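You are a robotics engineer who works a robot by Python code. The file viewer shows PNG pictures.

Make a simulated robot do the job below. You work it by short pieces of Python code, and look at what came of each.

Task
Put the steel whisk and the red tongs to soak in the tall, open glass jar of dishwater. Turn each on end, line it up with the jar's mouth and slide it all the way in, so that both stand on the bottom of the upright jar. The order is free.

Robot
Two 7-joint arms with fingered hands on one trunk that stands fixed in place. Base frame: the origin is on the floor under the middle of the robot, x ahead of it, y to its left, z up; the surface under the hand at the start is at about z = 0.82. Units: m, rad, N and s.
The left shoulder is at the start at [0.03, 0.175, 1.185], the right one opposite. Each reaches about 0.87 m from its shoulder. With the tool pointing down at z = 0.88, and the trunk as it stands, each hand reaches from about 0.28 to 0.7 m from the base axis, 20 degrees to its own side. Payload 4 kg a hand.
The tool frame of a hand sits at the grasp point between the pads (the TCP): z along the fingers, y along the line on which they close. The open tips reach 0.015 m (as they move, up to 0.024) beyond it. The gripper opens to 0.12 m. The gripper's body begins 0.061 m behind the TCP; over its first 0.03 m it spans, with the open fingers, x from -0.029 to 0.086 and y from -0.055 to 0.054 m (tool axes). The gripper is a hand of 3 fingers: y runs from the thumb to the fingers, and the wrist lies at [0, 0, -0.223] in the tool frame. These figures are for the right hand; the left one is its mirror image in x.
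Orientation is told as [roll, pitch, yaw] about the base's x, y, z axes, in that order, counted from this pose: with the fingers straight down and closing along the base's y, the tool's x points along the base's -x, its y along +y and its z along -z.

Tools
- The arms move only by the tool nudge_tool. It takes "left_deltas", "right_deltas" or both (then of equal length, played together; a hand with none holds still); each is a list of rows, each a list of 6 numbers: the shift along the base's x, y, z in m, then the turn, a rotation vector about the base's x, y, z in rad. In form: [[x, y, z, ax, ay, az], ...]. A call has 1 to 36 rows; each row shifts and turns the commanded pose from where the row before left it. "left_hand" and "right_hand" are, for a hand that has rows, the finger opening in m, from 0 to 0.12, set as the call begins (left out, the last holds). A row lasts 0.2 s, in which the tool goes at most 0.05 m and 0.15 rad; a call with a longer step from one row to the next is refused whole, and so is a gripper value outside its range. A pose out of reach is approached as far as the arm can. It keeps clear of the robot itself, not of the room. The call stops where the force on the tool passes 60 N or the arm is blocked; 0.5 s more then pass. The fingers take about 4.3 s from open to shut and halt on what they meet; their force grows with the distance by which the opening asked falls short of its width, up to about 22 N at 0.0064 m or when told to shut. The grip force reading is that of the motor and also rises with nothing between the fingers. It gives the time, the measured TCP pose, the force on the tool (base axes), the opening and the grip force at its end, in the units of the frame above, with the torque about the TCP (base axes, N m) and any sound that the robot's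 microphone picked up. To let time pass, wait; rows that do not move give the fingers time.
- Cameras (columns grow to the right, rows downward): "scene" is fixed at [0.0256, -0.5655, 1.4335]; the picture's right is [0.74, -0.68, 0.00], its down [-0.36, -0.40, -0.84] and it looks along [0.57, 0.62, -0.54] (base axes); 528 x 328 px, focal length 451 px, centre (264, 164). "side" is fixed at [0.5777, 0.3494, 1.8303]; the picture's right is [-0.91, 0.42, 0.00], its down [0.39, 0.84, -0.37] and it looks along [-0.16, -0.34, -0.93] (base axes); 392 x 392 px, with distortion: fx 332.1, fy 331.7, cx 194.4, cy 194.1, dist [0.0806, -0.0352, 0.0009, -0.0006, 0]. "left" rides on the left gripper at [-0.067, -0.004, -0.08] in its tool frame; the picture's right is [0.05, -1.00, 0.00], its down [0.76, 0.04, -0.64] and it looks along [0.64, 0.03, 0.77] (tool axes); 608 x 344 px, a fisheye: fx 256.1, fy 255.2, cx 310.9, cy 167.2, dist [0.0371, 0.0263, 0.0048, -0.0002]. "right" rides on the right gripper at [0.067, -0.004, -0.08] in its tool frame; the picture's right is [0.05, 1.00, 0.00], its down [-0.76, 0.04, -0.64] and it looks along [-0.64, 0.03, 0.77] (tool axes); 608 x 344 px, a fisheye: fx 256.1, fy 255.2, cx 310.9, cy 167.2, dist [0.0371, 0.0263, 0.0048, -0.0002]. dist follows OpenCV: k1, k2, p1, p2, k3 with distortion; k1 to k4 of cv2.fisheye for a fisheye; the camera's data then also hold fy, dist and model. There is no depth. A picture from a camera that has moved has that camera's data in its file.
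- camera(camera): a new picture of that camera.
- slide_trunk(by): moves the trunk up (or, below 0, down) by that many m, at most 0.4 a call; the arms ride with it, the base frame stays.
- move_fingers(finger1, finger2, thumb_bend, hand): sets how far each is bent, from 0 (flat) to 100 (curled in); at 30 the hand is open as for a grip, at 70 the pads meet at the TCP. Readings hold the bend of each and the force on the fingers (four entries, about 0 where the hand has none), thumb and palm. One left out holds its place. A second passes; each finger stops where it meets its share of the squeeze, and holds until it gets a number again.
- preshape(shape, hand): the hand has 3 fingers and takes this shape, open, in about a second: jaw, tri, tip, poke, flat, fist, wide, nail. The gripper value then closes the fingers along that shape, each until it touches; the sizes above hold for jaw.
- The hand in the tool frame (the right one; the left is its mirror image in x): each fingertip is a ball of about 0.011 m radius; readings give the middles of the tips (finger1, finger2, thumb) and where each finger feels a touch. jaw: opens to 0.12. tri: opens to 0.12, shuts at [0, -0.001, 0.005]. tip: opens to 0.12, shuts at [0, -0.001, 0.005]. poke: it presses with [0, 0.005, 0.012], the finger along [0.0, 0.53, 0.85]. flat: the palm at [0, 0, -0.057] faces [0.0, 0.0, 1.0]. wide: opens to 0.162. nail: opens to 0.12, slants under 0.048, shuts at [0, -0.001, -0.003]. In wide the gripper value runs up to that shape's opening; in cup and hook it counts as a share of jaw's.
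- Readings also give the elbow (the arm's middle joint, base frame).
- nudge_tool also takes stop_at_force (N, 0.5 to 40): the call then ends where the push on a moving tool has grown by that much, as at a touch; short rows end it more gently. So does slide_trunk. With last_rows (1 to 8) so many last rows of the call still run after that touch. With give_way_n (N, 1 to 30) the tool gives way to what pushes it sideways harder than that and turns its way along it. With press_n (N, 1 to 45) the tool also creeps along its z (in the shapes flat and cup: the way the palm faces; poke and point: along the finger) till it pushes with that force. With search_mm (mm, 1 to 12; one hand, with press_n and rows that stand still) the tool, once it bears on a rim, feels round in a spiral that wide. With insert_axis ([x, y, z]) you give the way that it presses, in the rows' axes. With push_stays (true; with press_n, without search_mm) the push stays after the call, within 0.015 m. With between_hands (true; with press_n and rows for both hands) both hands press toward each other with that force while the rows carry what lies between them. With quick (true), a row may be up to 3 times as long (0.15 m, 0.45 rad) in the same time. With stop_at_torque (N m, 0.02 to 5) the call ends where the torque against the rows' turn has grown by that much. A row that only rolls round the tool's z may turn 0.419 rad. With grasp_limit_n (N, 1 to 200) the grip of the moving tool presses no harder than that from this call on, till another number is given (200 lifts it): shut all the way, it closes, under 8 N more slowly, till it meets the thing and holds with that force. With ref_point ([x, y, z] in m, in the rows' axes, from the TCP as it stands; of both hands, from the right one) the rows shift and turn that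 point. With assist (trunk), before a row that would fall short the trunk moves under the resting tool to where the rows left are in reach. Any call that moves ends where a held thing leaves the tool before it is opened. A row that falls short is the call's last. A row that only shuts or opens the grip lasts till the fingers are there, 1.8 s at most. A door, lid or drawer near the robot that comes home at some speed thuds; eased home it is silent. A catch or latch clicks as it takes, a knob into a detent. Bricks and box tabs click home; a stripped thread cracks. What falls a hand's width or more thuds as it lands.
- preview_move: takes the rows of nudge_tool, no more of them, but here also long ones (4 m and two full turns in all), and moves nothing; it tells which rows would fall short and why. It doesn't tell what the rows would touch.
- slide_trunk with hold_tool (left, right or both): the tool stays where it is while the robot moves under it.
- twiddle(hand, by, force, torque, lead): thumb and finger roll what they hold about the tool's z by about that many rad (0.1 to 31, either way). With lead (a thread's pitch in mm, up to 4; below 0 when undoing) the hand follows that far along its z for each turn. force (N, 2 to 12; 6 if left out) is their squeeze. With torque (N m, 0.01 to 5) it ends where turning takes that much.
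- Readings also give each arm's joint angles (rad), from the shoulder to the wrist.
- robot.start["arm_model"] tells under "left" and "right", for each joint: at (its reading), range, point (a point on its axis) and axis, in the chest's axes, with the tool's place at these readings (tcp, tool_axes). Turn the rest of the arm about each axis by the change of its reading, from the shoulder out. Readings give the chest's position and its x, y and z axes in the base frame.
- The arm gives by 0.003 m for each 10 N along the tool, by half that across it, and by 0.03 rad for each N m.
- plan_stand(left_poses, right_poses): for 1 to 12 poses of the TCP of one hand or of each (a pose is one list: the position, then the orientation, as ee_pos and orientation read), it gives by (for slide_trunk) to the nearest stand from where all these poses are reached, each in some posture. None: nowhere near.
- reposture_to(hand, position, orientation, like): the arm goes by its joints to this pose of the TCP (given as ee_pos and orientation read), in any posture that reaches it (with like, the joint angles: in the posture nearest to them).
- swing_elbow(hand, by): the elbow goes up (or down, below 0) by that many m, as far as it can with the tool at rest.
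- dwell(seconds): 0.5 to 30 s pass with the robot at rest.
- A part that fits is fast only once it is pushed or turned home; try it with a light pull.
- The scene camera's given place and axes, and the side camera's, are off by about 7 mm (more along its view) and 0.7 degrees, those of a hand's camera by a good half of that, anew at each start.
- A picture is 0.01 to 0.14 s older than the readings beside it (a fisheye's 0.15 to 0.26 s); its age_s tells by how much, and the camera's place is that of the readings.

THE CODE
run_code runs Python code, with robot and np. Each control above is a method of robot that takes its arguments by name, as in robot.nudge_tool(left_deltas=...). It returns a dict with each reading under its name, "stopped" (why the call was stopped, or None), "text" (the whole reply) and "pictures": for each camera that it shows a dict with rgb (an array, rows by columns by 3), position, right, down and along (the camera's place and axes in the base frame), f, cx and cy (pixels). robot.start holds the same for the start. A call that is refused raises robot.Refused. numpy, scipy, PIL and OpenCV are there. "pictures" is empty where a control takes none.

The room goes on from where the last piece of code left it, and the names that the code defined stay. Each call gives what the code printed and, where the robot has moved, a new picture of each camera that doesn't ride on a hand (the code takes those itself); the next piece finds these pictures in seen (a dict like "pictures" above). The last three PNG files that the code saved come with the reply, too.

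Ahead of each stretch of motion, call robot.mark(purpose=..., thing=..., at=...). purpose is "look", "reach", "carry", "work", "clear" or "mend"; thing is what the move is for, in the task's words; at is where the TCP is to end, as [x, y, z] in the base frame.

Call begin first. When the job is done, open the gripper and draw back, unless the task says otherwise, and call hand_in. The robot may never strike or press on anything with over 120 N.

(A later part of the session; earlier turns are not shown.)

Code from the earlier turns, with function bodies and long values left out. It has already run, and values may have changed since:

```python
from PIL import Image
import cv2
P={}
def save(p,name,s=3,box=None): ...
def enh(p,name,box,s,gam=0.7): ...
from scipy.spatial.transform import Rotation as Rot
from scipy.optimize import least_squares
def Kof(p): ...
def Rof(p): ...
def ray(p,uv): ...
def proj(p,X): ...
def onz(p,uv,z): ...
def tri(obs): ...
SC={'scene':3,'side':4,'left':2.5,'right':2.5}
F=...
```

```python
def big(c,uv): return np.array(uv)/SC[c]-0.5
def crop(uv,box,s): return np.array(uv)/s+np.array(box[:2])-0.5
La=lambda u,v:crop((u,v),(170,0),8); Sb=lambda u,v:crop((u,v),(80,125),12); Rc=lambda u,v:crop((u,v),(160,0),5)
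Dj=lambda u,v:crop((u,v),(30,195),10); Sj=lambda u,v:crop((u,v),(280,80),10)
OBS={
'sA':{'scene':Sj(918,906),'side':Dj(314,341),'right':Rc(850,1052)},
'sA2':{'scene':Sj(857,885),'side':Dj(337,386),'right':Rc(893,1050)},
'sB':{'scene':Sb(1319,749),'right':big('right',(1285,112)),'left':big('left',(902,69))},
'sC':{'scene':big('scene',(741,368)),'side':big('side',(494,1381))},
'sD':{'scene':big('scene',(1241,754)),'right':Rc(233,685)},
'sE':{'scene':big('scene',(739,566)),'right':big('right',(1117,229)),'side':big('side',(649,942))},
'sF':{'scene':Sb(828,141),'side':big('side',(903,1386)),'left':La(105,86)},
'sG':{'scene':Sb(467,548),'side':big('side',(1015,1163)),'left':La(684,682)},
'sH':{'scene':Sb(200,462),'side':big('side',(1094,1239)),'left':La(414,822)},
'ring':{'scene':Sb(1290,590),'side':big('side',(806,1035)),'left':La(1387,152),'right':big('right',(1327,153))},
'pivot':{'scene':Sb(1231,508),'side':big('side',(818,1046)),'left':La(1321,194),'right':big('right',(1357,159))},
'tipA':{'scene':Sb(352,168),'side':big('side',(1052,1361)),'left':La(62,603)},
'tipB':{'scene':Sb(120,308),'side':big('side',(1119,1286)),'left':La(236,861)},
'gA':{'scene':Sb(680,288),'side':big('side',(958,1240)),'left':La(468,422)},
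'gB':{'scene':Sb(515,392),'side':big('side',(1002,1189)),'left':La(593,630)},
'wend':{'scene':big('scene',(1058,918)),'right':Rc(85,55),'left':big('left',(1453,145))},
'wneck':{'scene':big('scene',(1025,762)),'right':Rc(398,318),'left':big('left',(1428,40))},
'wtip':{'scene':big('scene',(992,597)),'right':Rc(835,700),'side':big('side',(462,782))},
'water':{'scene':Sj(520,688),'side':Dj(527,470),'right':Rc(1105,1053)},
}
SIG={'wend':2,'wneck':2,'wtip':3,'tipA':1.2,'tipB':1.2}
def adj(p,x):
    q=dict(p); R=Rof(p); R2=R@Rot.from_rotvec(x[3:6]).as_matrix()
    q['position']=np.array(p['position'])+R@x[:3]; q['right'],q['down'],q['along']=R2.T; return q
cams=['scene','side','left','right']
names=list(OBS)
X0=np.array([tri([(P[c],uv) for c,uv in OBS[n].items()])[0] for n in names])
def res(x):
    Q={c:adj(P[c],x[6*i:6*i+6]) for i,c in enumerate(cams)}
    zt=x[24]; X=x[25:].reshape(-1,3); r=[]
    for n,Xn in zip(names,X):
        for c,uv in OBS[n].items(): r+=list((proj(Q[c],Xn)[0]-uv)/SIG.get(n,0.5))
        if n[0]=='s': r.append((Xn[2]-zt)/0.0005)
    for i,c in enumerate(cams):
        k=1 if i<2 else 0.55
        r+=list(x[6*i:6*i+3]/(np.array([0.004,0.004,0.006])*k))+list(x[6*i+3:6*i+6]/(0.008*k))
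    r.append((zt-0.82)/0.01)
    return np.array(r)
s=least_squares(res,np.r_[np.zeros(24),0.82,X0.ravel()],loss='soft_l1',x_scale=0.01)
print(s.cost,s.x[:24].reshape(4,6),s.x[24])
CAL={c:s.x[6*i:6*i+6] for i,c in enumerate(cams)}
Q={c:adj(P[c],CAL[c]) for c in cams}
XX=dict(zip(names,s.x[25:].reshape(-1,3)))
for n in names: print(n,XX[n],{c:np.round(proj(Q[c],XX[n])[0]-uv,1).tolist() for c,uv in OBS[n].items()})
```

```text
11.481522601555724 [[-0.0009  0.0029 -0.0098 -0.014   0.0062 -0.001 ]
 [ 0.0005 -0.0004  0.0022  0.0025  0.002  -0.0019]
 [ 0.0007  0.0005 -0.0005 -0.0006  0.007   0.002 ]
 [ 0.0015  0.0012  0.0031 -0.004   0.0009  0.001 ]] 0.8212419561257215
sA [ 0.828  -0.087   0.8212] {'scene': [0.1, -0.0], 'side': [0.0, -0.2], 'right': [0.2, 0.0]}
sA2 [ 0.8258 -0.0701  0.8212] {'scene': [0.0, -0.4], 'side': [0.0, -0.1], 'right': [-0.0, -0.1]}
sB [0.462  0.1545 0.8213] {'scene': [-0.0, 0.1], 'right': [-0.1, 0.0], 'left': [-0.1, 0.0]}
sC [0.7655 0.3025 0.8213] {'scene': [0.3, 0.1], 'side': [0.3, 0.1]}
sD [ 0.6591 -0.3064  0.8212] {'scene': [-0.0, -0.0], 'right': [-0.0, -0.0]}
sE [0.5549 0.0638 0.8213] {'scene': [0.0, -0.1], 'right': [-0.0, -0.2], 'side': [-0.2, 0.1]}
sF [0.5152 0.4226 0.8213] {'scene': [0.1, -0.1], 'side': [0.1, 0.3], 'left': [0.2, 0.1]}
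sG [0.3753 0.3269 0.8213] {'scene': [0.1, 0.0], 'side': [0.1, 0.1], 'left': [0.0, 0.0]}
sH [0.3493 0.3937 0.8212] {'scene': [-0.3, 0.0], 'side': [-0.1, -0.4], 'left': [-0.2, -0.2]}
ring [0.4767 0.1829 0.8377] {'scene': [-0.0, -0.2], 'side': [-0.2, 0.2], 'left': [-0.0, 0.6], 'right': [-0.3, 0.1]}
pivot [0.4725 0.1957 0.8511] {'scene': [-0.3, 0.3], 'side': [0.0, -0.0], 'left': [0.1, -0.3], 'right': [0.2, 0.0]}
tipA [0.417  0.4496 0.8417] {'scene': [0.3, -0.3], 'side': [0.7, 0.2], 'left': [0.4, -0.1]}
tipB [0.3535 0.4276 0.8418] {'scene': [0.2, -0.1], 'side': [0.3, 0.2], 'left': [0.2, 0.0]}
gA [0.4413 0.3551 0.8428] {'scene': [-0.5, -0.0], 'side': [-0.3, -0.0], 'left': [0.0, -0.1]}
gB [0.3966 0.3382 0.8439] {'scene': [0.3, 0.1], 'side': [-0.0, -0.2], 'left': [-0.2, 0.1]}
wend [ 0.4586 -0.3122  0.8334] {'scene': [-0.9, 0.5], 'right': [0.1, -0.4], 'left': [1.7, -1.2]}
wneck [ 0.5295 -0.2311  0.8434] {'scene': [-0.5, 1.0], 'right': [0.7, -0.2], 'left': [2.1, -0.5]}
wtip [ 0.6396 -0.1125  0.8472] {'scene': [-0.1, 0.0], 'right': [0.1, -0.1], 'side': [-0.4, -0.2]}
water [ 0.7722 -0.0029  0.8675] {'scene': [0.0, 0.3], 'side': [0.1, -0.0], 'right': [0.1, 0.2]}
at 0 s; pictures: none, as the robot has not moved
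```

```python
from PIL import ImageDraw
def overlay(p,name,box,s,curves,gam=0.7,stretch=None):
    a=np.asarray(p['rgb']).astype(float)[box[1]:box[3],box[0]:box[2]]
    if stretch: a=np.clip((a-stretch[0])/(stretch[1]-stretch[0]),0,1)*255
    a=(a/255)**gam*255
    im=Image.fromarray(a.astype(np.uint8)); im=im.resize((int(im.width*s),int(im.height*s)),Image.BICUBIC)
    d=ImageDraw.Draw(im)
    for cv,col in curves:
        for u,v in (proj(p,cv)+0.5-np.array(box[:2]))*s: d.ellipse([u-1.5,v-1.5,u+1.5,v+1.5],fill=col)
    if name: im.save(name)
    return im
def circ(c,r,z,n=40):
    t=np.linspace(0,2*np.pi,n,endpoint=False); return np.c_[c[0]+r*np.cos(t),c[1]+r*np.sin(t),np.full(n,z)]
J=np.array([0.7722,-0.0029])
for uv in [Dj(362,490),Dj(693,450),Dj(545,309),Dj(505,631)]: print(np.linalg.norm(onz(Q['side'],uv,0.8675)[:2]-J))
cs=[(circ(J,0.051,0.8675),'red'),(circ(J,0.054,0.822),'blue'),(circ(J,0.054,1.0),'yellow')]
overlay(Q['side'],'a.png',(30,195,130,295),10,cs)
overlay(Q['scene'],'b.png',(280,80,380,190),10,cs)
overlay(Q['right'],'c.png',(330,160,440,300),8,cs)
```

```text
0.04687903012260322
0.04723446379032192
0.04858618062283609
0.04698905163609894
at 0 s; pictures: a.png, b.png, c.png
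```

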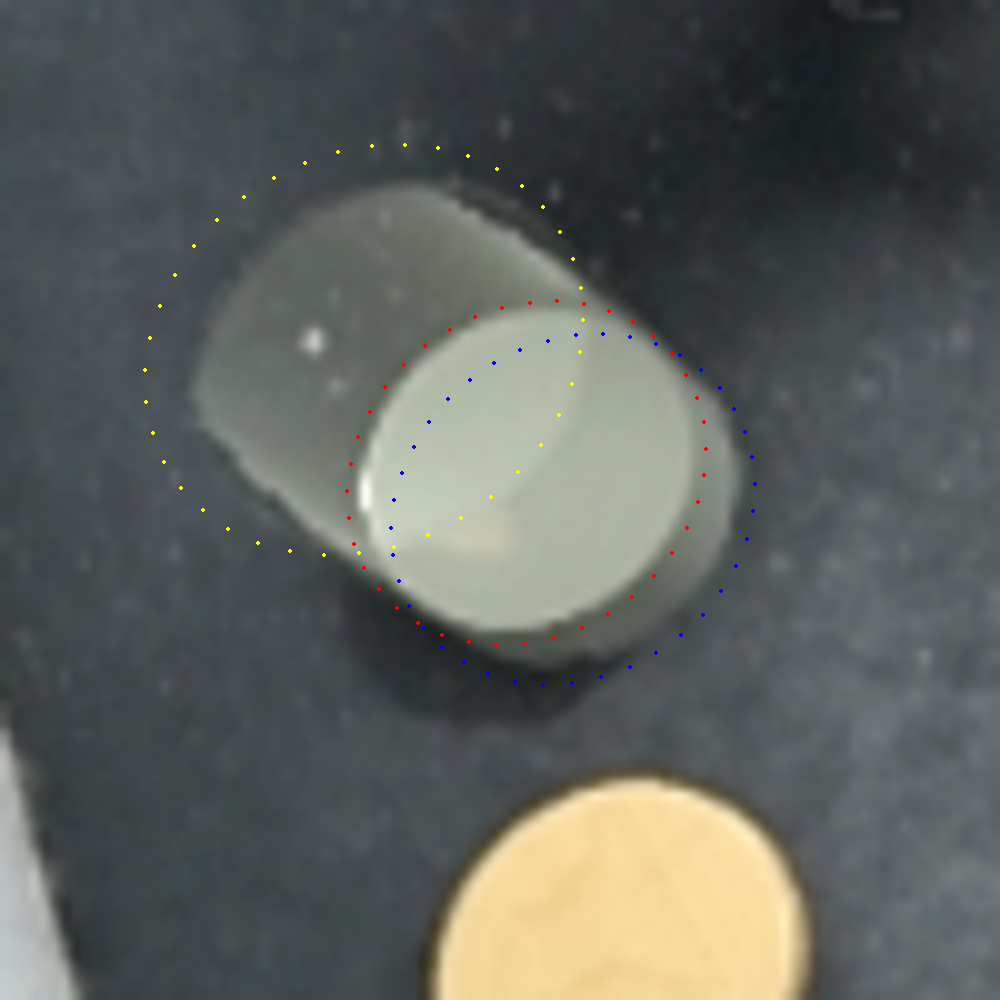

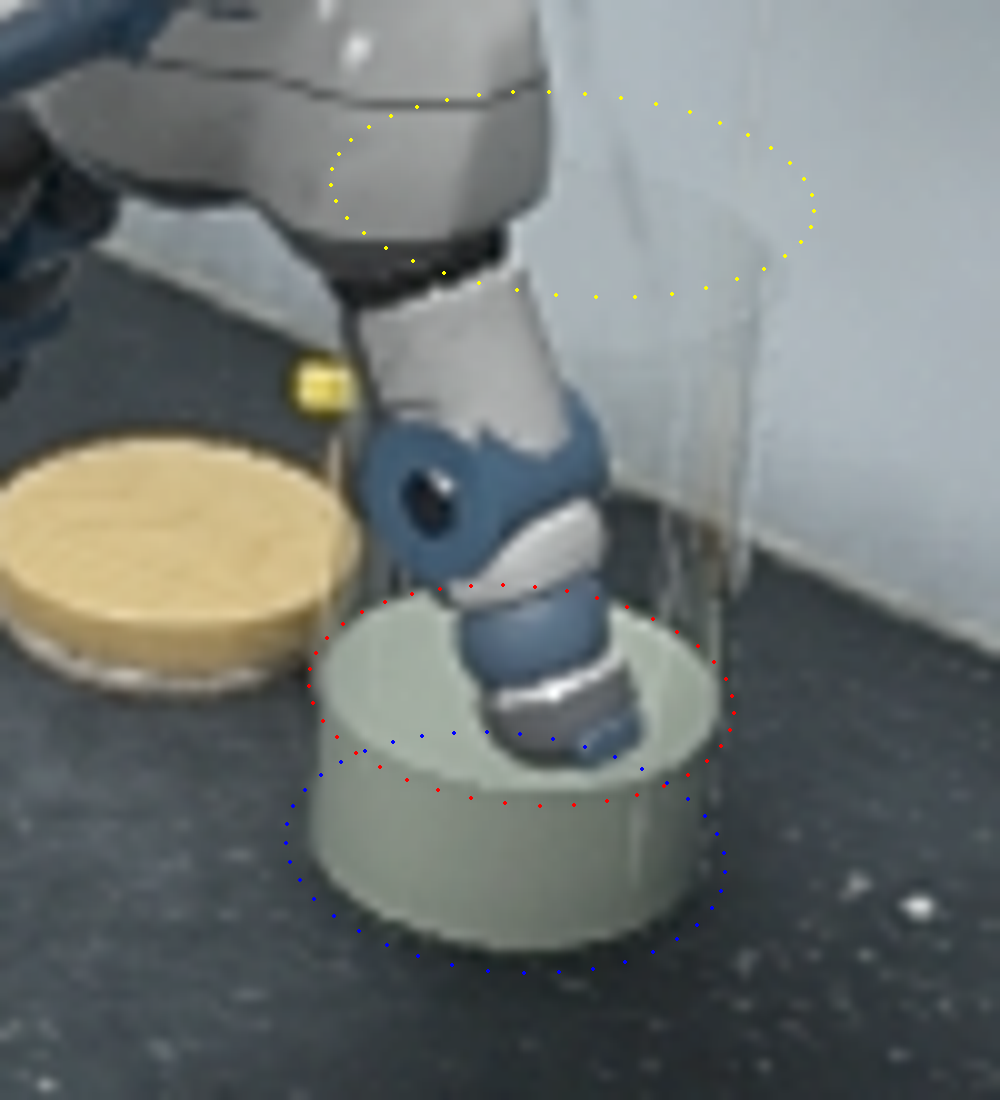

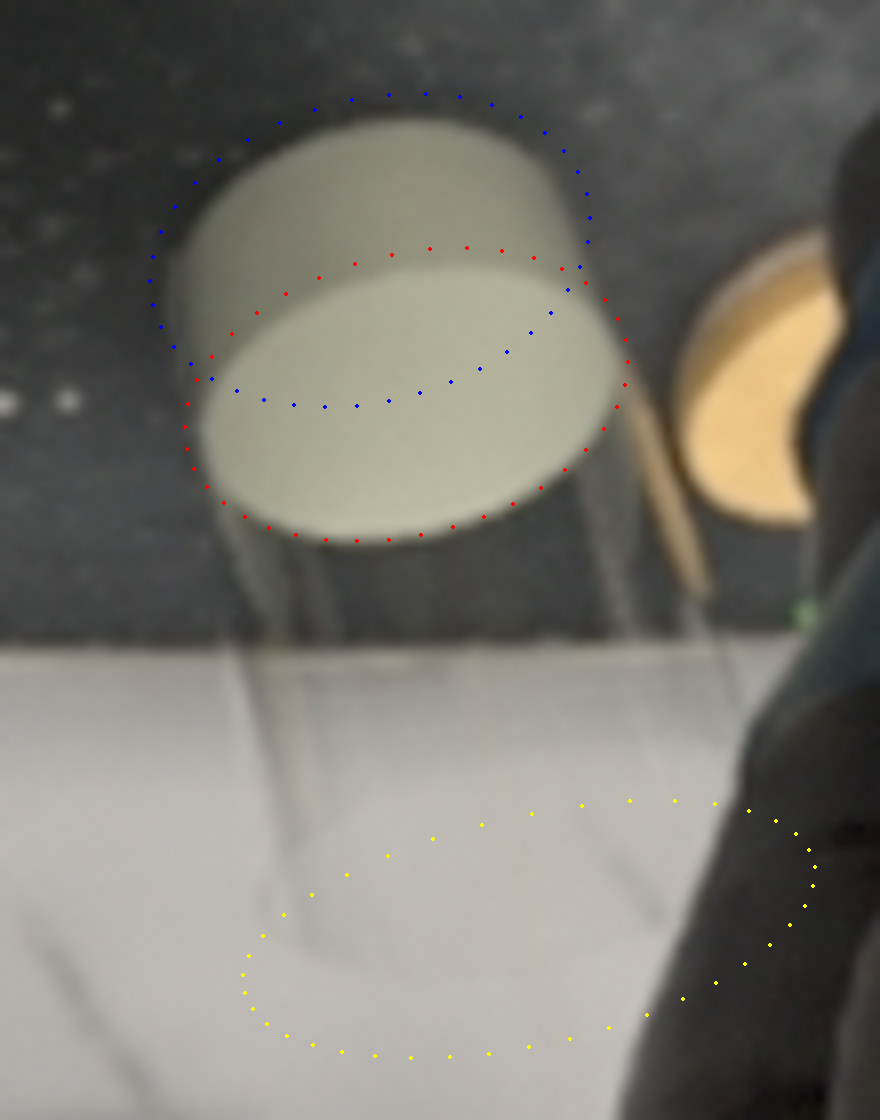

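```python
cs=[(circ(J,0.047,0.8675),'red'),(circ(J,0.050,0.822),'blue'),(circ(J,0.050,0.985),'yellow')]
i1=overlay(Q['side'],None,(30,195,130,295),7,cs)
i2=overlay(Q['scene'],None,(300,80,380,180),7,cs,gam=1,stretch=(90,190))
i3=overlay(Q['right'],None,(340,200,440,300),7,cs,gam=1,stretch=(120,190))
def hcat(ims,name):
    W=sum(i.width for i in ims);H=max(i.height for i in ims);o=Image.new('RGB',(W,H));x=0
    for i in ims:o.paste(i,(x,0));x+=i.width
    o.save(name)
hcat([i1,i2,i3],'a.png')
print('wall',[onz(Q['scene'],big('scene',uv),0.821) for uv in [(1100,420),(1500,602)]], onz(Q['side'],big('side',(100,1000)),0.821))
print('edge',[onz(Q['side'],big('side',uv),0.821) for uv in [(780,630),(1180,1400)]])
print('cupboard', [onz(Q['side'],big('side',(220,312)),z) for z in (1.3,1.4,1.5,1.6)])
print('lid',onz(Q['side'],big('side',(368,1167)),0.845))
enh(P['scene'],'b.png',(300,185,380,320),9,0.55)
enh(P['right'],'c.png',(160,0,350,160),8,0.5)
```

```text
wall [array([0.9395, 0.0109, 0.821 ]), array([ 0.94 , -0.35 ,  0.821])] [ 0.9431 -0.0687  0.821 ]
edge [array([ 0.3471, -0.1429,  0.821 ]), array([0.3483, 0.5063, 0.821 ])]
cupboard [array([ 0.6315, -0.1808,  1.3   ]), array([ 0.6212, -0.0806,  1.4   ]), array([0.6108, 0.0196, 1.5   ]), array([0.6004, 0.1197, 1.6   ])]
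lid [0.7958 0.1374 0.845 ]
at 0 s; pictures: a.png, b.png, c.png
```

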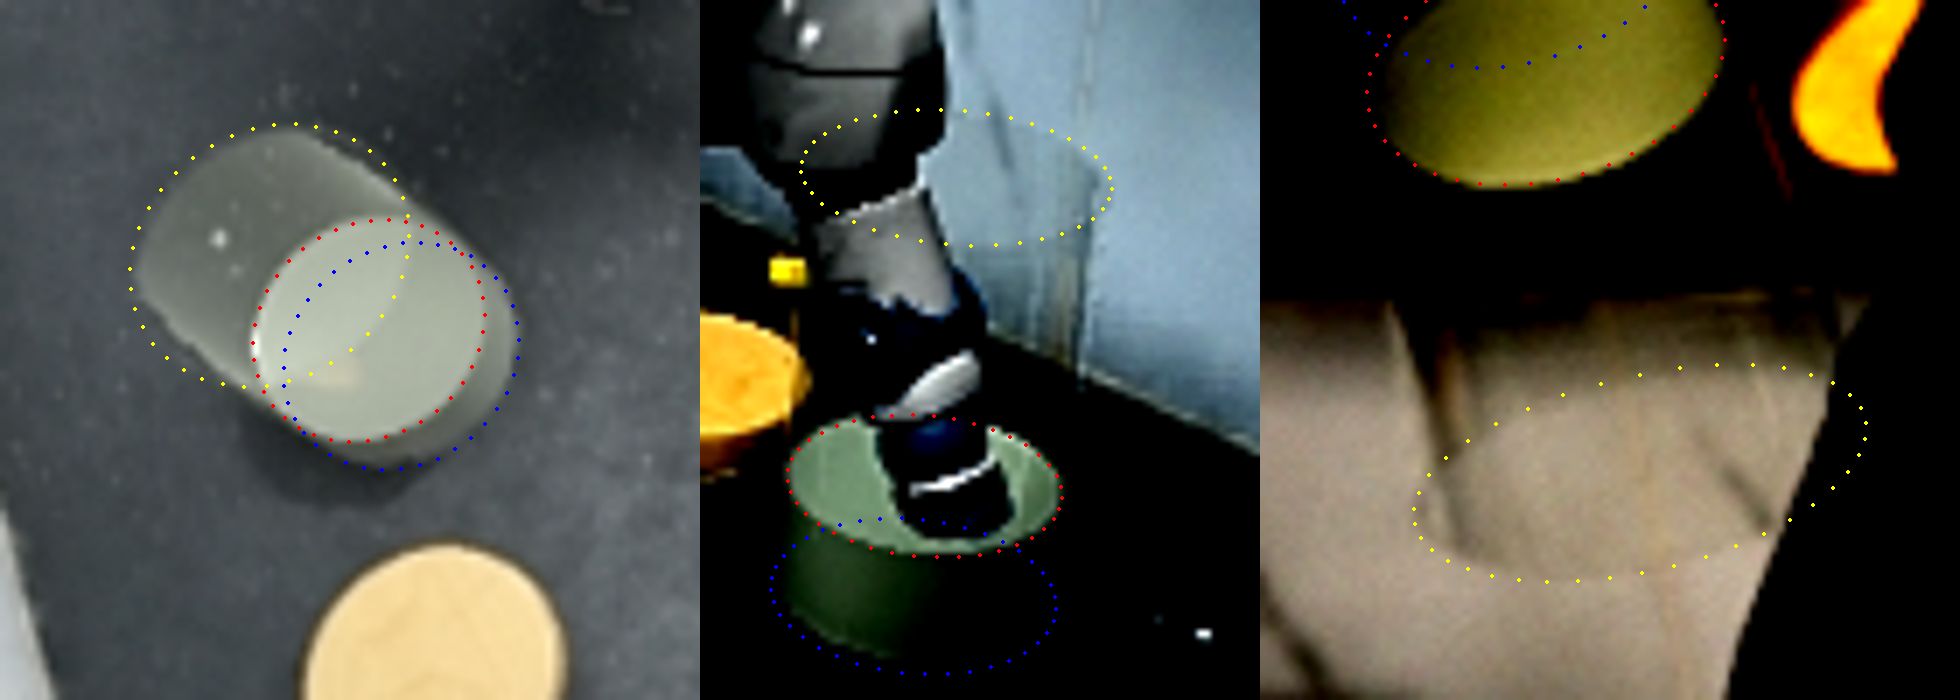

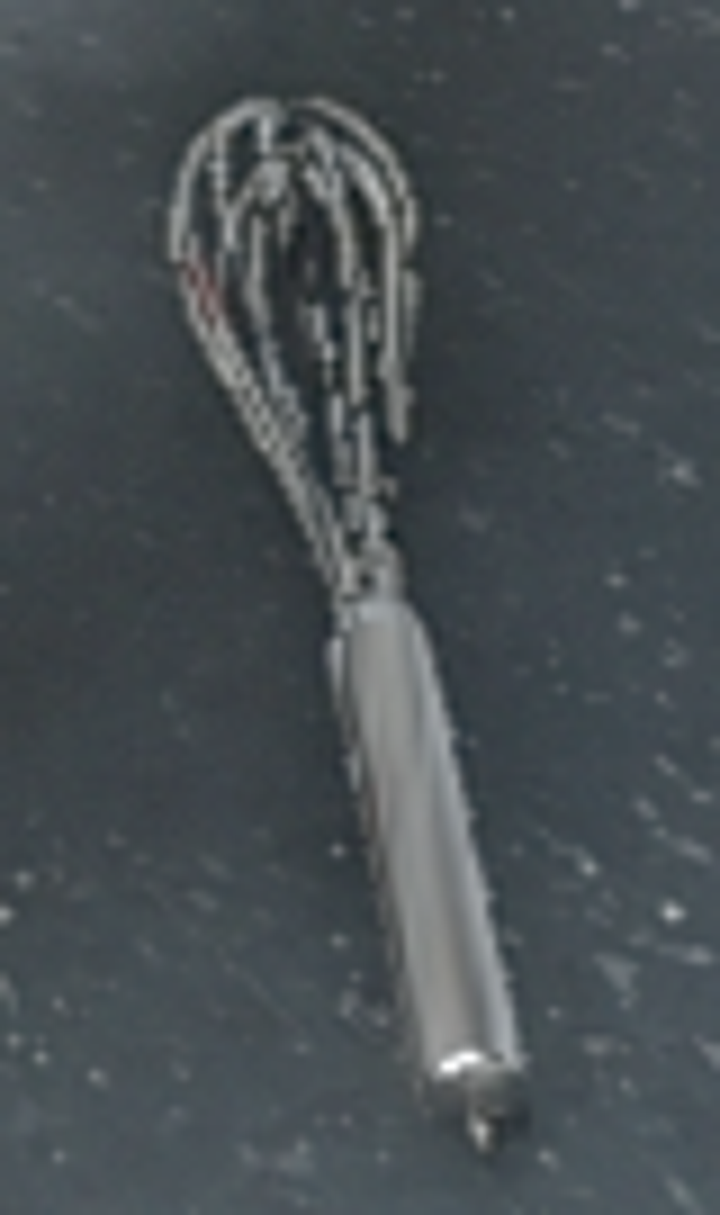

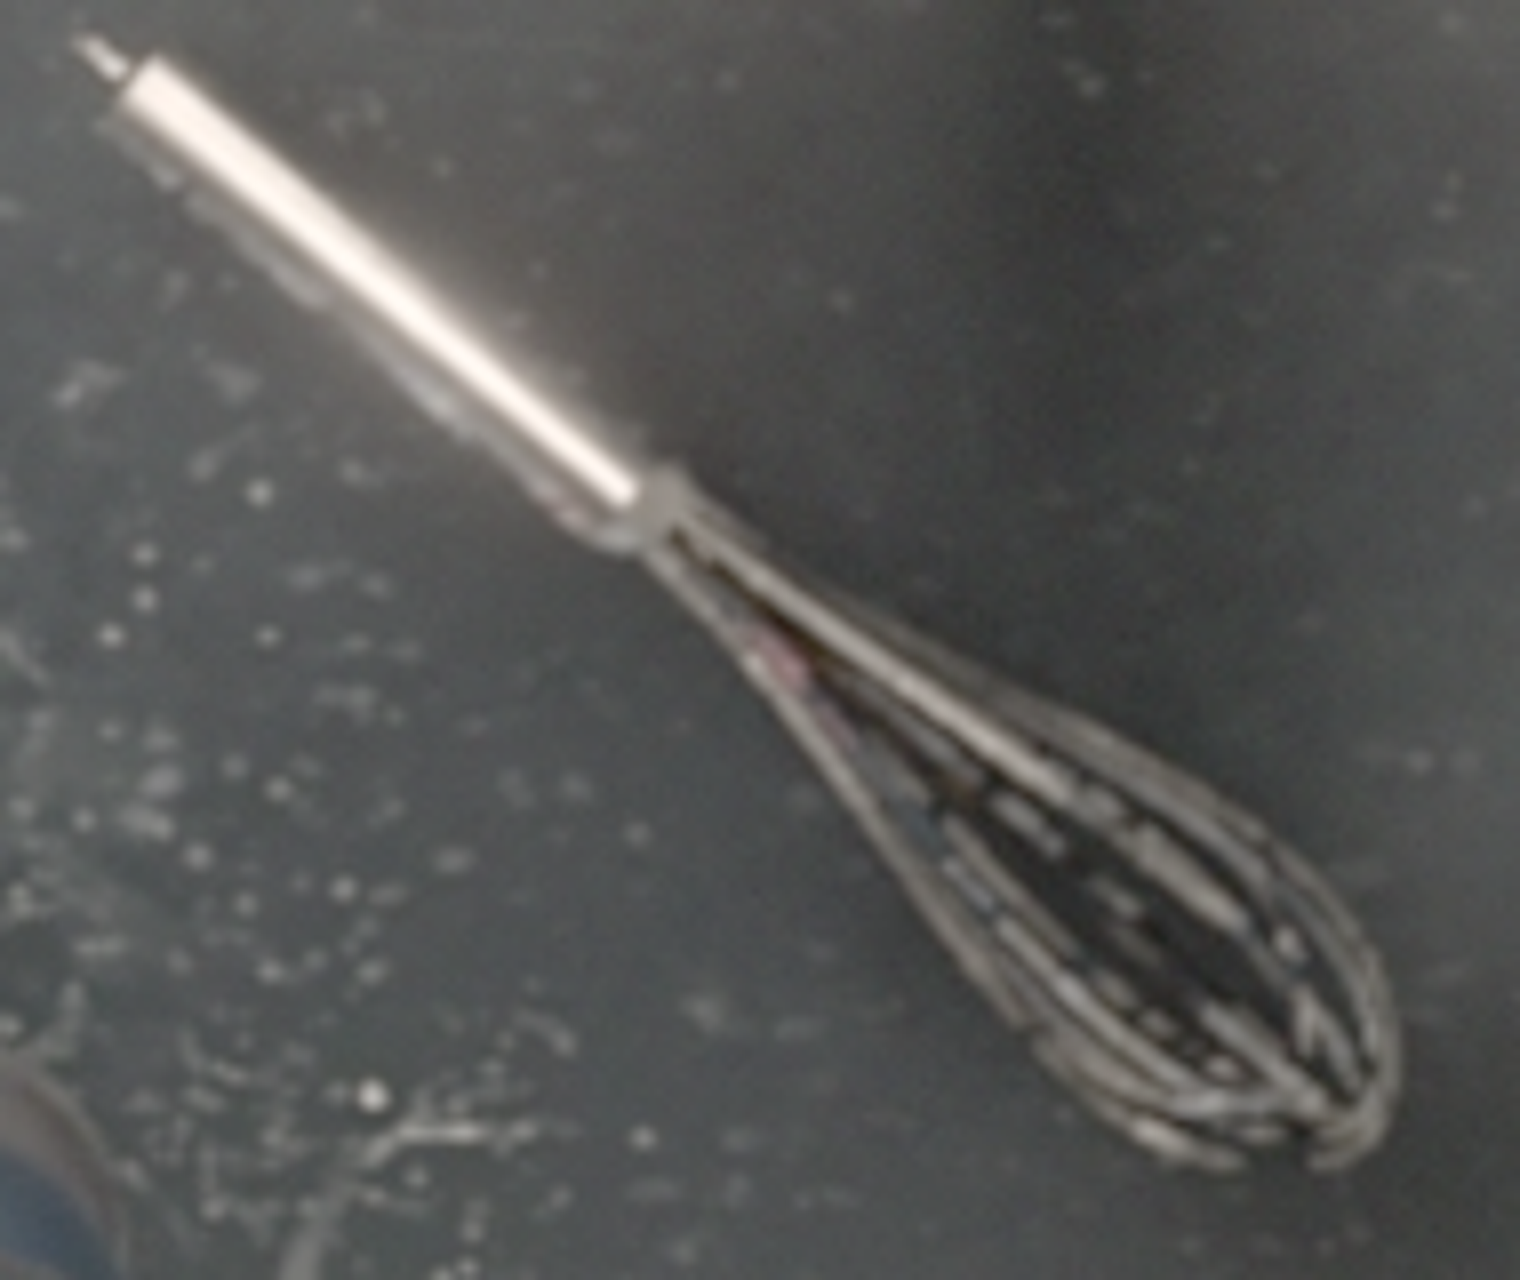

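```python
Sw=lambda u,v:crop((u,v),(300,185),9); Rw=lambda u,v:crop((u,v),(160,0),8)
for n,a,b in [('loop',Sw(484,1138),Rw(82,42)),('end',Sw(474,1092),Rw(135,88)),('neck',Sw(374,640),Rw(640,508)),('ball',Sw(293,222),Rw(1235,1000))]:
    print(n,tri([(Q['scene'],a),(Q['right'],b)]))
WE=np.array([0.4595,-0.3125,0.8315]); WT=np.array([0.6400,-0.1125,0.850])
def frame(a):
    a=a/np.linalg.norm(a); h=np.array([0,0,1.]) if abs(a[2])<0.8 else np.array([1.,0,0])
    b=np.cross(h,a); b/=np.linalg.norm(b); return a,b,np.cross(a,b)
def whisk_curves(E,T):
    a,b,c=frame(T-E); L=np.linalg.norm(T-E); t=np.linspace(0,2*np.pi,24,endpoint=False)
    out=[(E+np.outer(np.linspace(0,L,30),a),'yellow')]
    for s_,r in [(0,0.01),(0.055,0.01),(0.108,0.01),(L-0.1,0.017),(L-0.07,0.024),(L-0.035,0.028)]:
        out.append((E+a*s_+r*(np.outer(np.cos(t),b)+np.outer(np.sin(t),c)),'red'))
    return out
cs=whisk_curves(WE,WT)
hcat([overlay(Q['scene'],None,(300,185,380,320),7,cs,0.55),overlay(Q['right'],None,(160,0,350,160),6,cs,0.5)],'a.png')
hcat([overlay(Q['side'],None,(100,130,160,210),9,cs,0.55),overlay(Q['left'],None,(540,0,608,80),9,cs,0.5)],'b.png')
```

```text
loop (array([ 0.4515, -0.3207,  0.8345]), array([0.0009, 0.0009]))
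end (array([ 0.4594, -0.3129,  0.8334]), array([0.0005, 0.0005]))
neck (array([ 0.5302, -0.232 ,  0.841 ]), array([0.0002, 0.0002]))
ball (array([ 0.621 , -0.1328,  0.84  ]), array([0.0014, 0.0014]))
at 0 s; pictures: a.png, b.png
```

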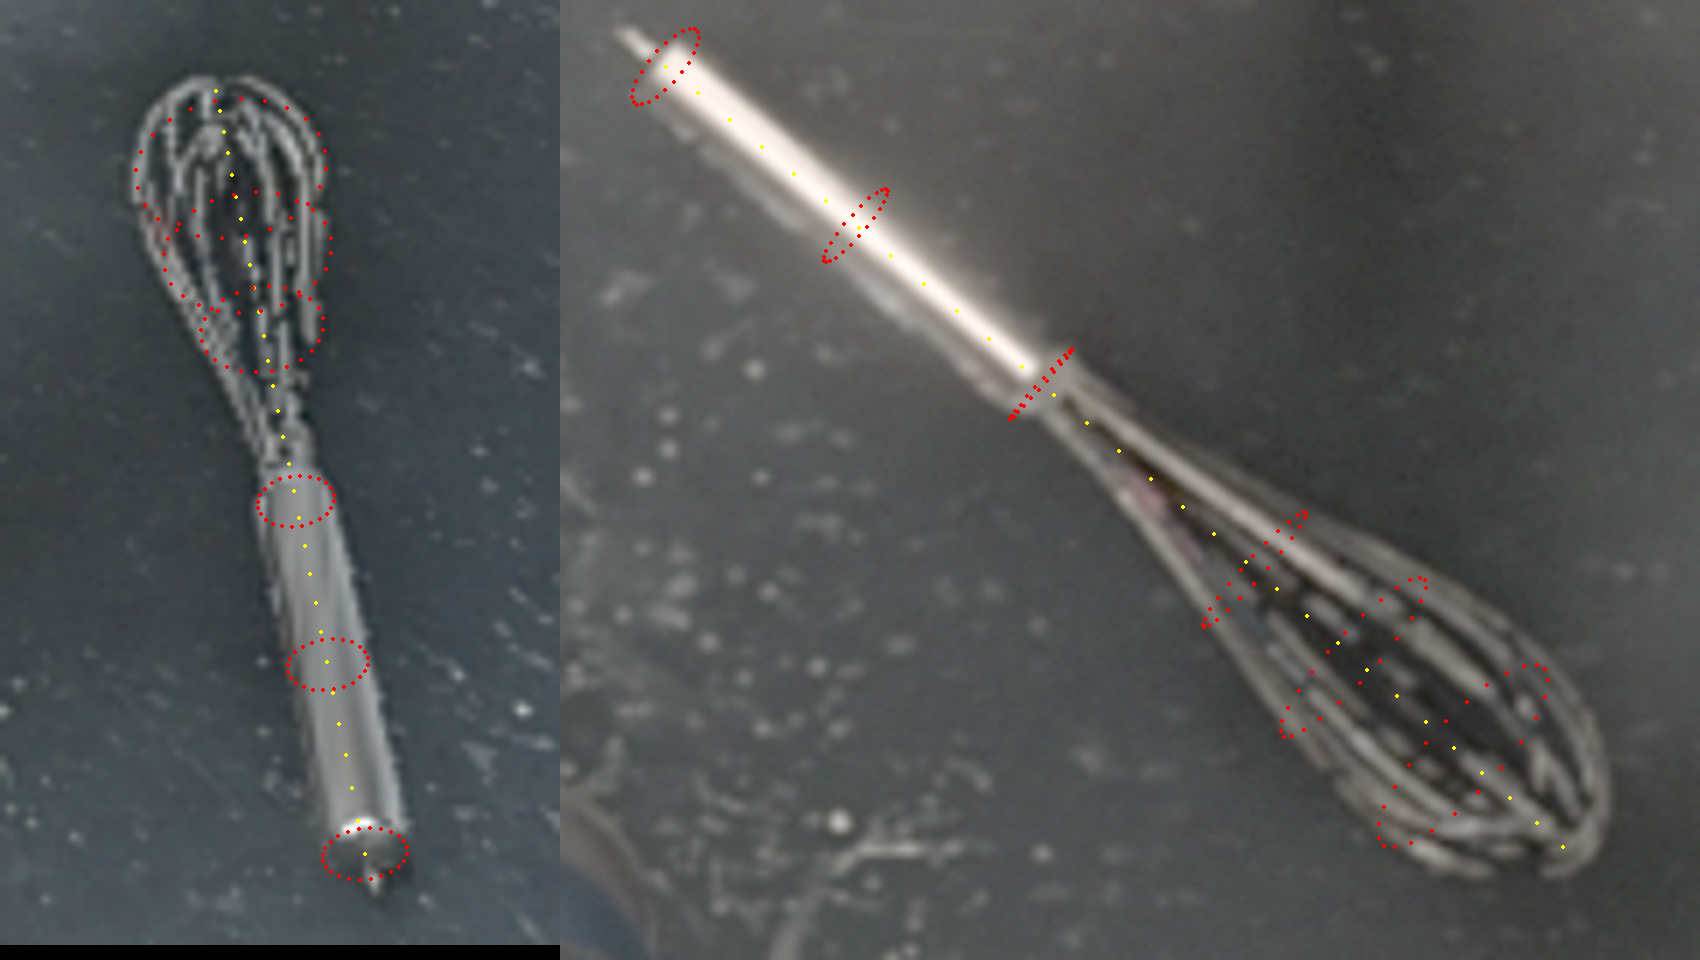

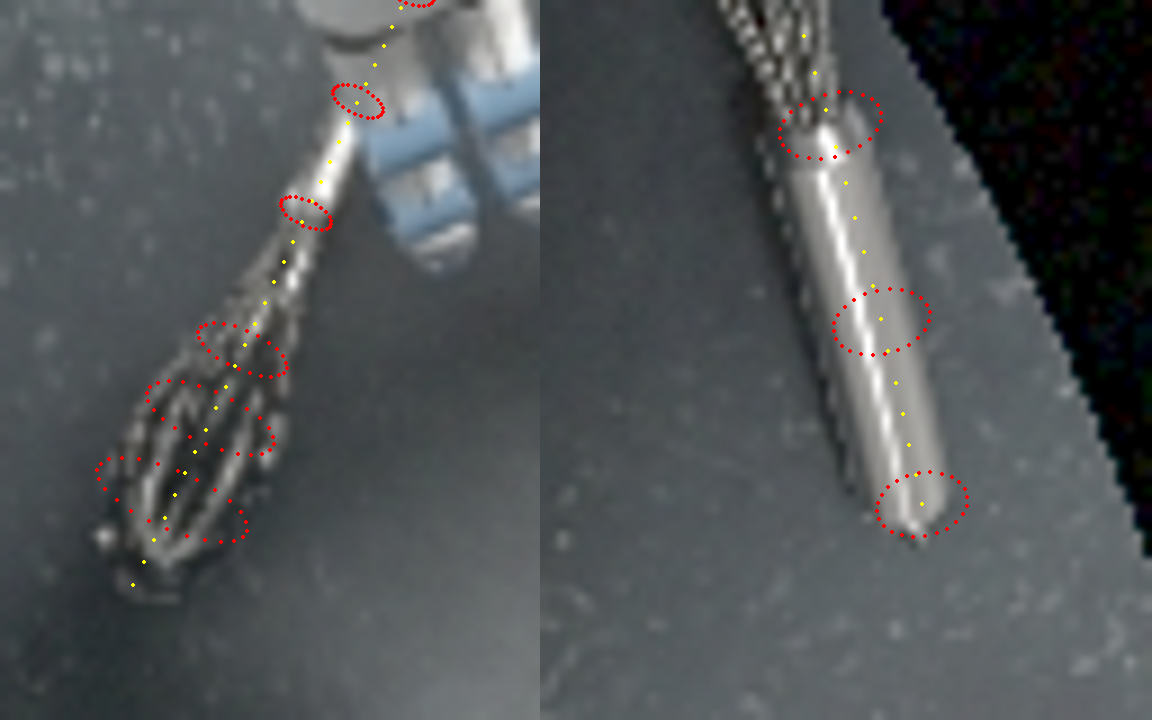

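```python
R0=np.diag([-1.,1,-1])
def Rz(a): return Rot.from_rotvec([0,0,a]).as_matrix()
def Ry(a): return Rot.from_rotvec([0,a,0]).as_matrix()
def Rx(a): return Rot.from_rotvec([a,0,0]).as_matrix()
rad=np.radians
last=robot.start
def pose(h,r=None):
    r=r or last
    return np.array(r[h+'_ee_pos']),Rot.from_euler('xyz',r[h+'_orientation']).as_matrix()@R0
def rows_of(f,vmax=0.04,wmax=0.14,ease=True,n=None):
    ts=np.linspace(0,1,401); ps=[f(t) for t in ts]
    c=np.r_[0,np.cumsum([max(np.linalg.norm(b[0]-a[0])/vmax,Rot.from_matrix(b[1]@a[1].T).magnitude()/wmax) for a,b in zip(ps,ps[1:])])]
    if n is None: n=int(np.ceil(c[-1]+(1.0 if ease else 0)))
    w=np.ones(n)
    if ease and n>2: w[0]=w[-1]=0.5
    s=np.r_[0,np.cumsum(w)]/w.sum()*c[-1]
    qs=[f(t) for t in np.interp(s,c,ts)]
    return [list(map(float,np.r_[b[0]-a[0],Rot.from_matrix(b[1]@a[1].T).as_rotvec()])) for a,b in zip(qs,qs[1:])]
def bez(pts,t):
    pts=[np.array(p,float) for p in pts]
    while len(pts)>1: pts=[a*(1-t)+b*t for a,b in zip(pts,pts[1:])]
    return pts[0]
def sm(t,a=0,b=1):
    x=np.clip((t-a)/(b-a),0,1); return x*x*(3-2*x)
def line(A,B,via=()):
    rv=Rot.from_matrix(B[1]@A[1].T).as_rotvec()
    return lambda t:(bez([A[0],*via,B[0]],t),Rot.from_rotvec(rv*t).as_matrix()@A[1])
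wa=(WT-WE)/np.linalg.norm(WT-WE); psiW=np.arctan2(wa[1],wa[0]); print(np.degrees(psiW),wa)
G=WE+wa*0.058; print(G)
Rg=Rz(psiW)@R0
pre=(np.array([G[0],G[1],0.91]),Rg); gr=(np.array([G[0],G[1],0.845]),Rg)
def turnup(A,psi0,psi1,pts,th1=np.pi/2,ya=(0.08,0.95),ta=(0.35,0.95)):
    return lambda t:(bez([A[0],*pts],t),Rz(psi0+(psi1-psi0)*sm(t,*ya))@Ry(th1*sm(t,*ta))@Rz(-psi0)@A[1])
f=turnup(gr,psiW,rad(-158),[[G[0],G[1],1.05],[0.50,-0.2,1.16],[0.6,-0.05,1.22],[0.70,-0.03,1.225]])
r1=rows_of(line(pose('right'),pre))+rows_of(line(pre,gr)); r2=rows_of(f)
print(len(r1),len(r2))
E=f(1)
allrows=rows_of(line(pose('right'),gr),n=2)+rows_of(f,n=28)+rows_of(line(E,(np.array([0.78,-0.01,1.225]),E[1])),n=1)+[[0,0,-0.19,0,0,0],[0.025,-0.017,0,0.07,0.1,0]]
pv=robot.preview_move(right_deltas=allrows); print(pv)
```

```text
47.933747990915194 [0.6684 0.7406 0.0685]
[ 0.4983 -0.2695  0.8355]
10 34
{'stopped': None, 'text': 'every row is in reach\nright fingertips at the last pose, as now bent (base frame): [[0.837, -0.09, 1.042], [0.834, -0.088, 1.012], [0.781, 0.042, 1.042]]', 'every row is in reach': '', 'right fingertips at the last pose, as now bent (base frame)': [[0.837, -0.09, 1.042], [0.834, -0.088, 1.012], [0.781, 0.042, 1.042]], 'pictures': {}}
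at 0 s; pictures: scene, side
```

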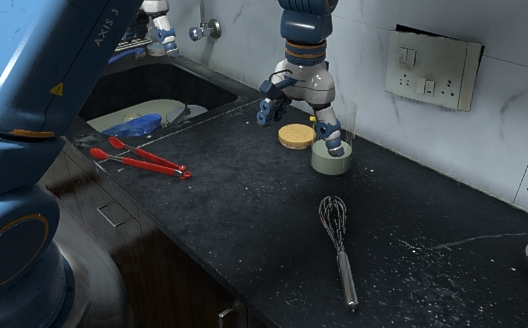

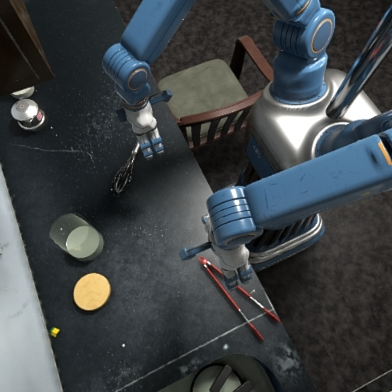

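```python
tm=(XX['tipA']+XX['tipB'])/2; td=tm-XX['pivot']; psiT=np.arctan2(td[1],td[0]); tdir=np.array([np.cos(psiT),np.sin(psiT),0])
GT=XX['pivot']+tdir*0.05; GT[2]=0.845; grT=(GT,Rz(psiT-np.pi)@R0); print(np.degrees(psiT),GT)
fT=turnup(grT,psiT,rad(145),[[GT[0],GT[1],1.05],[0.50,0.22,1.18],[0.62,0.1,1.22],[0.72,0.03,1.225]],ta=(0.15,0.9))
E=fT(1)
pv=robot.preview_move(left_deltas=rows_of(line(pose('left'),grT),n=2)+rows_of(fT,n=20)+rows_of(line(E,(np.array([0.768,0.0,1.225]),E[1])),n=1)+[[0,0,-0.19,0,0,0]]); print(pv['text'])
def show(r,h):
    print('t',r['time'],'stopped',r['stopped'])
    for k in r:
        if k.startswith(h+'_') or 'sound' in k or 'touch' in k: print(' ',k,r[k])
def go(h,rows,grip=None,**kw):
    global last
    a={h+'_deltas':rows}
    if grip is not None: a[h+'_hand']=grip
    last=robot.nudge_tool(**a,**kw); show(last,h); return last
def cam(c): return adj(robot.camera(camera=c)['pictures'][c],CAL[c])
if 'every row is in reach' in pv['text']:
    robot.mark(purpose='reach',thing='steel whisk',at=[float(G[0]),float(G[1]),0.845])
    pre=(np.array([G[0],G[1],0.89]),Rg)
    go('right',rows_of(line(pose('right'),pre,via=[[G[0],G[1],1.0]])),grip=0.05)
    c=cam('right'); overlay(c,'a.png',(0,0,608,344),2.5,whisk_curves(WE,WT))
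```

```text
109.76243815255769 [0.4556 0.2427 0.845 ]
every row is in reach
left fingertips at the last pose, as now bent (base frame): [[0.813, 0.055, 1.051], [0.813, 0.055, 1.021], [0.729, -0.061, 1.036]]
t 2.2 stopped None
  right_ee_pos [0.4989, -0.2673, 0.889]
  right_orientation [0.008, 0.005, 0.837]
  right_ft_force [-0.2, -1.1, 0.5]
  right_moment [0.04, -0.01, 0.0]
  right_finger_gap 0.05
  right_finger_force 0.0
  right_shape jaw
  right_bend [54.0, 54.0, 54.0]
  right_finger forces [0.0, 0.1, 0.0, 0.0, 0.1, 0.0]
  right_fingertips [[0.0151, 0.0348, 0.0045], [-0.0148, 0.0351, 0.0046], [0.0001, -0.037, 0.0027]]
  right_joint angles [0.19, 0.85, -0.059, 1.669, -0.529, 0.618, -2.201]
  right_elbow [0.3001, -0.2934, 1.3461]
at 2 s; pictures: scene, side, a.png
```

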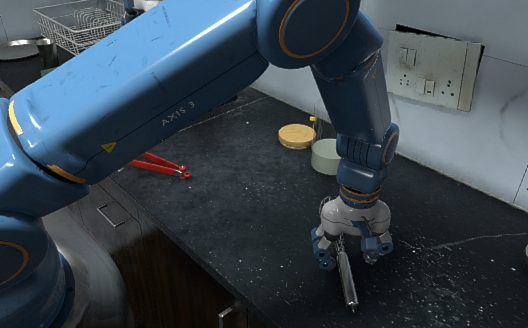

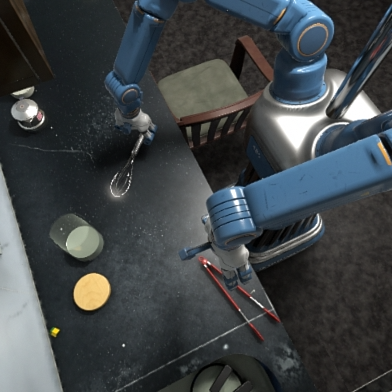

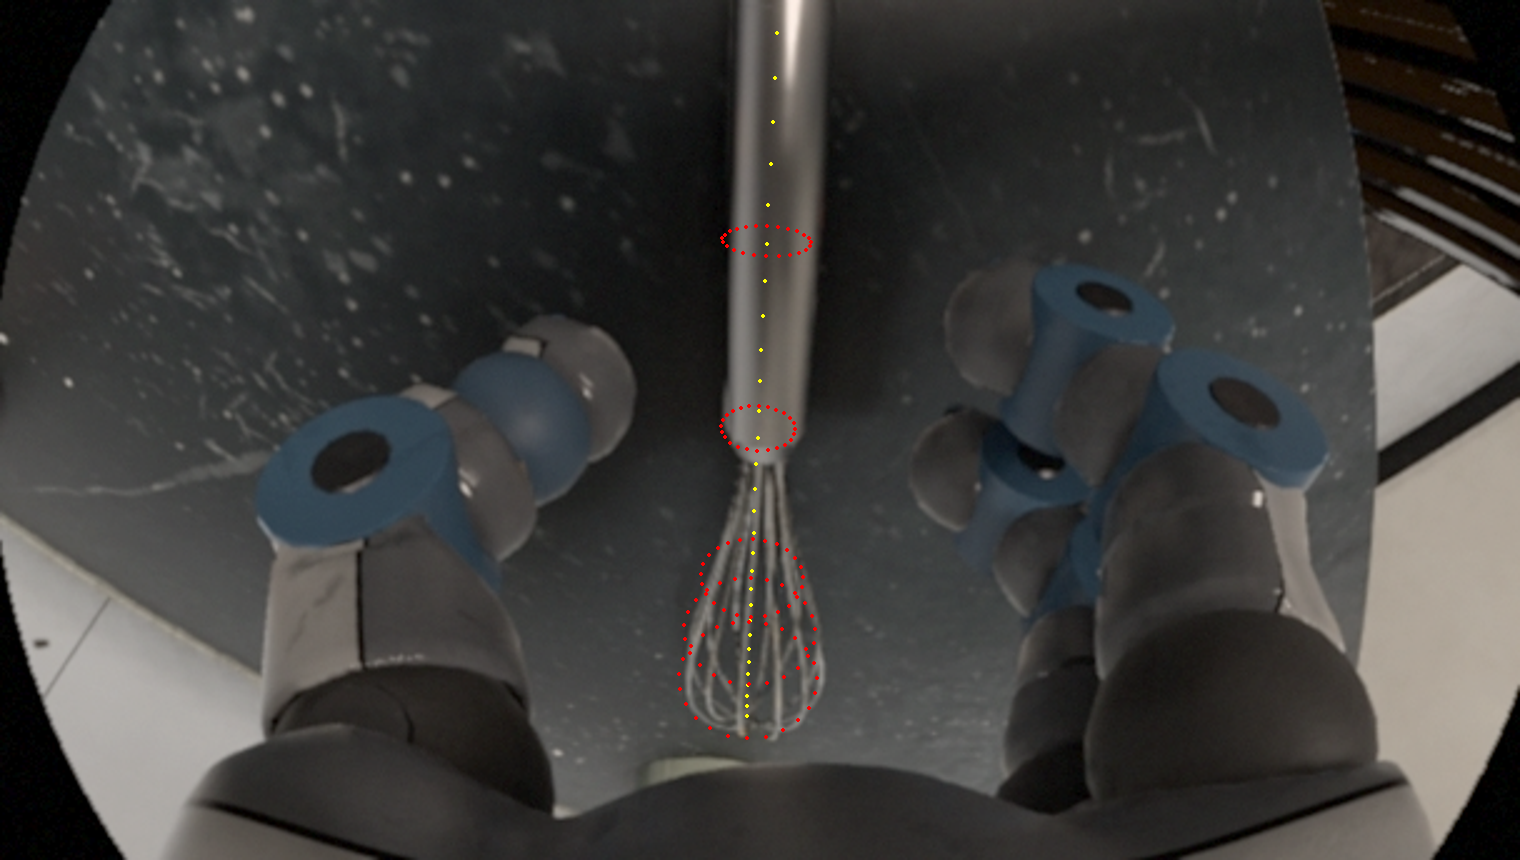

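```python
dy=Rg[:,1]*0.0018; WE=WE+dy; WT=WT+dy; G=G+dy
gr=(np.array([G[0],G[1],0.8385]),Rg)
go('right',rows_of(line(pose('right'),gr),vmax=0.015),stop_at_force=6)
print(last['text'][:200])
if last['stopped'] is None:
    go('right',[[0,0,0,0,0,0]],grip=0.0)
c=cam('right'); overlay(c,'a.png',(0,0,608,344),2.5,whisk_curves(WE,WT))
```

```text
t 4.7 stopped None
  right_ee_pos [0.4971, -0.2694, 0.8386]
  right_orientation [-0.007, -0.001, 0.838]
  right_ft_force [-0.8, 0.9, 0.1]
  right_moment [0.0, -0.02, 0.02]
  right_finger_gap 0.0499
  right_finger_force 0.0
  right_shape jaw
  right_bend [53.0, 53.0, 54.0]
  right_finger forces [0.1, 0.1, 0.0, 0.1, 0.1, 0.1]
  right_fingertips [[0.0151, 0.0348, 0.0045], [-0.0148, 0.0351, 0.0046], [0.0001, -0.037, 0.0027]]
  right_joint angles [0.206, 0.962, -0.091, 1.642, -0.567, 0.511, -2.169]
  right_elbow [0.3152, -0.292, 1.314]
time: 4.7
left_ee_pos: [0.4599, 0.2354, 1.1414]
left_orientation: [0.0, 0.0, -0.001]
left_ft_force: [-0.7, 0.4, -0.1]
left_moment: [-0.02, 0.0, -0.01]
left_finger_gap: 0.1198
left_finger_force: 0.1
le
t 7.0 stopped None
  right_ee_pos [0.497, -0.2695, 0.8386]
  right_orientation [-0.007, -0.001, 0.838]
  right_ft_force [0.6, 0.2, -0.2]
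  right_mean force [-0.04, 0.05, 0.04]
  right_moment [-0.05, 0.05, 0.0]
  right_finger_gap 0.0159
  right_finger_force 21.9
  right_shape jaw
  right_bend [65.0, 65.0, 65.0]
  right_finger forces [9.8, 10.0, 0.0, 0.0, 19.6, 0.0]
  right_fingertips [[0.015, 0.0191, 0.0039], [-0.0151, 0.0182, 0.0047], [-0.0002, -0.0176, 0.003]]
  right_touch [[0.015, 0.0115, 0.0038], [-0.0153, 0.0105, 0.0039], [0.0001, -0.0098, 0.0045]]
  right_joint angles [0.206, 0.962, -0.091, 1.642, -0.567, 0.511, -2.169]
  right_elbow [0.3195, -0.2889, 1.3153]
at 7 s; pictures: scene, side, a.png
```

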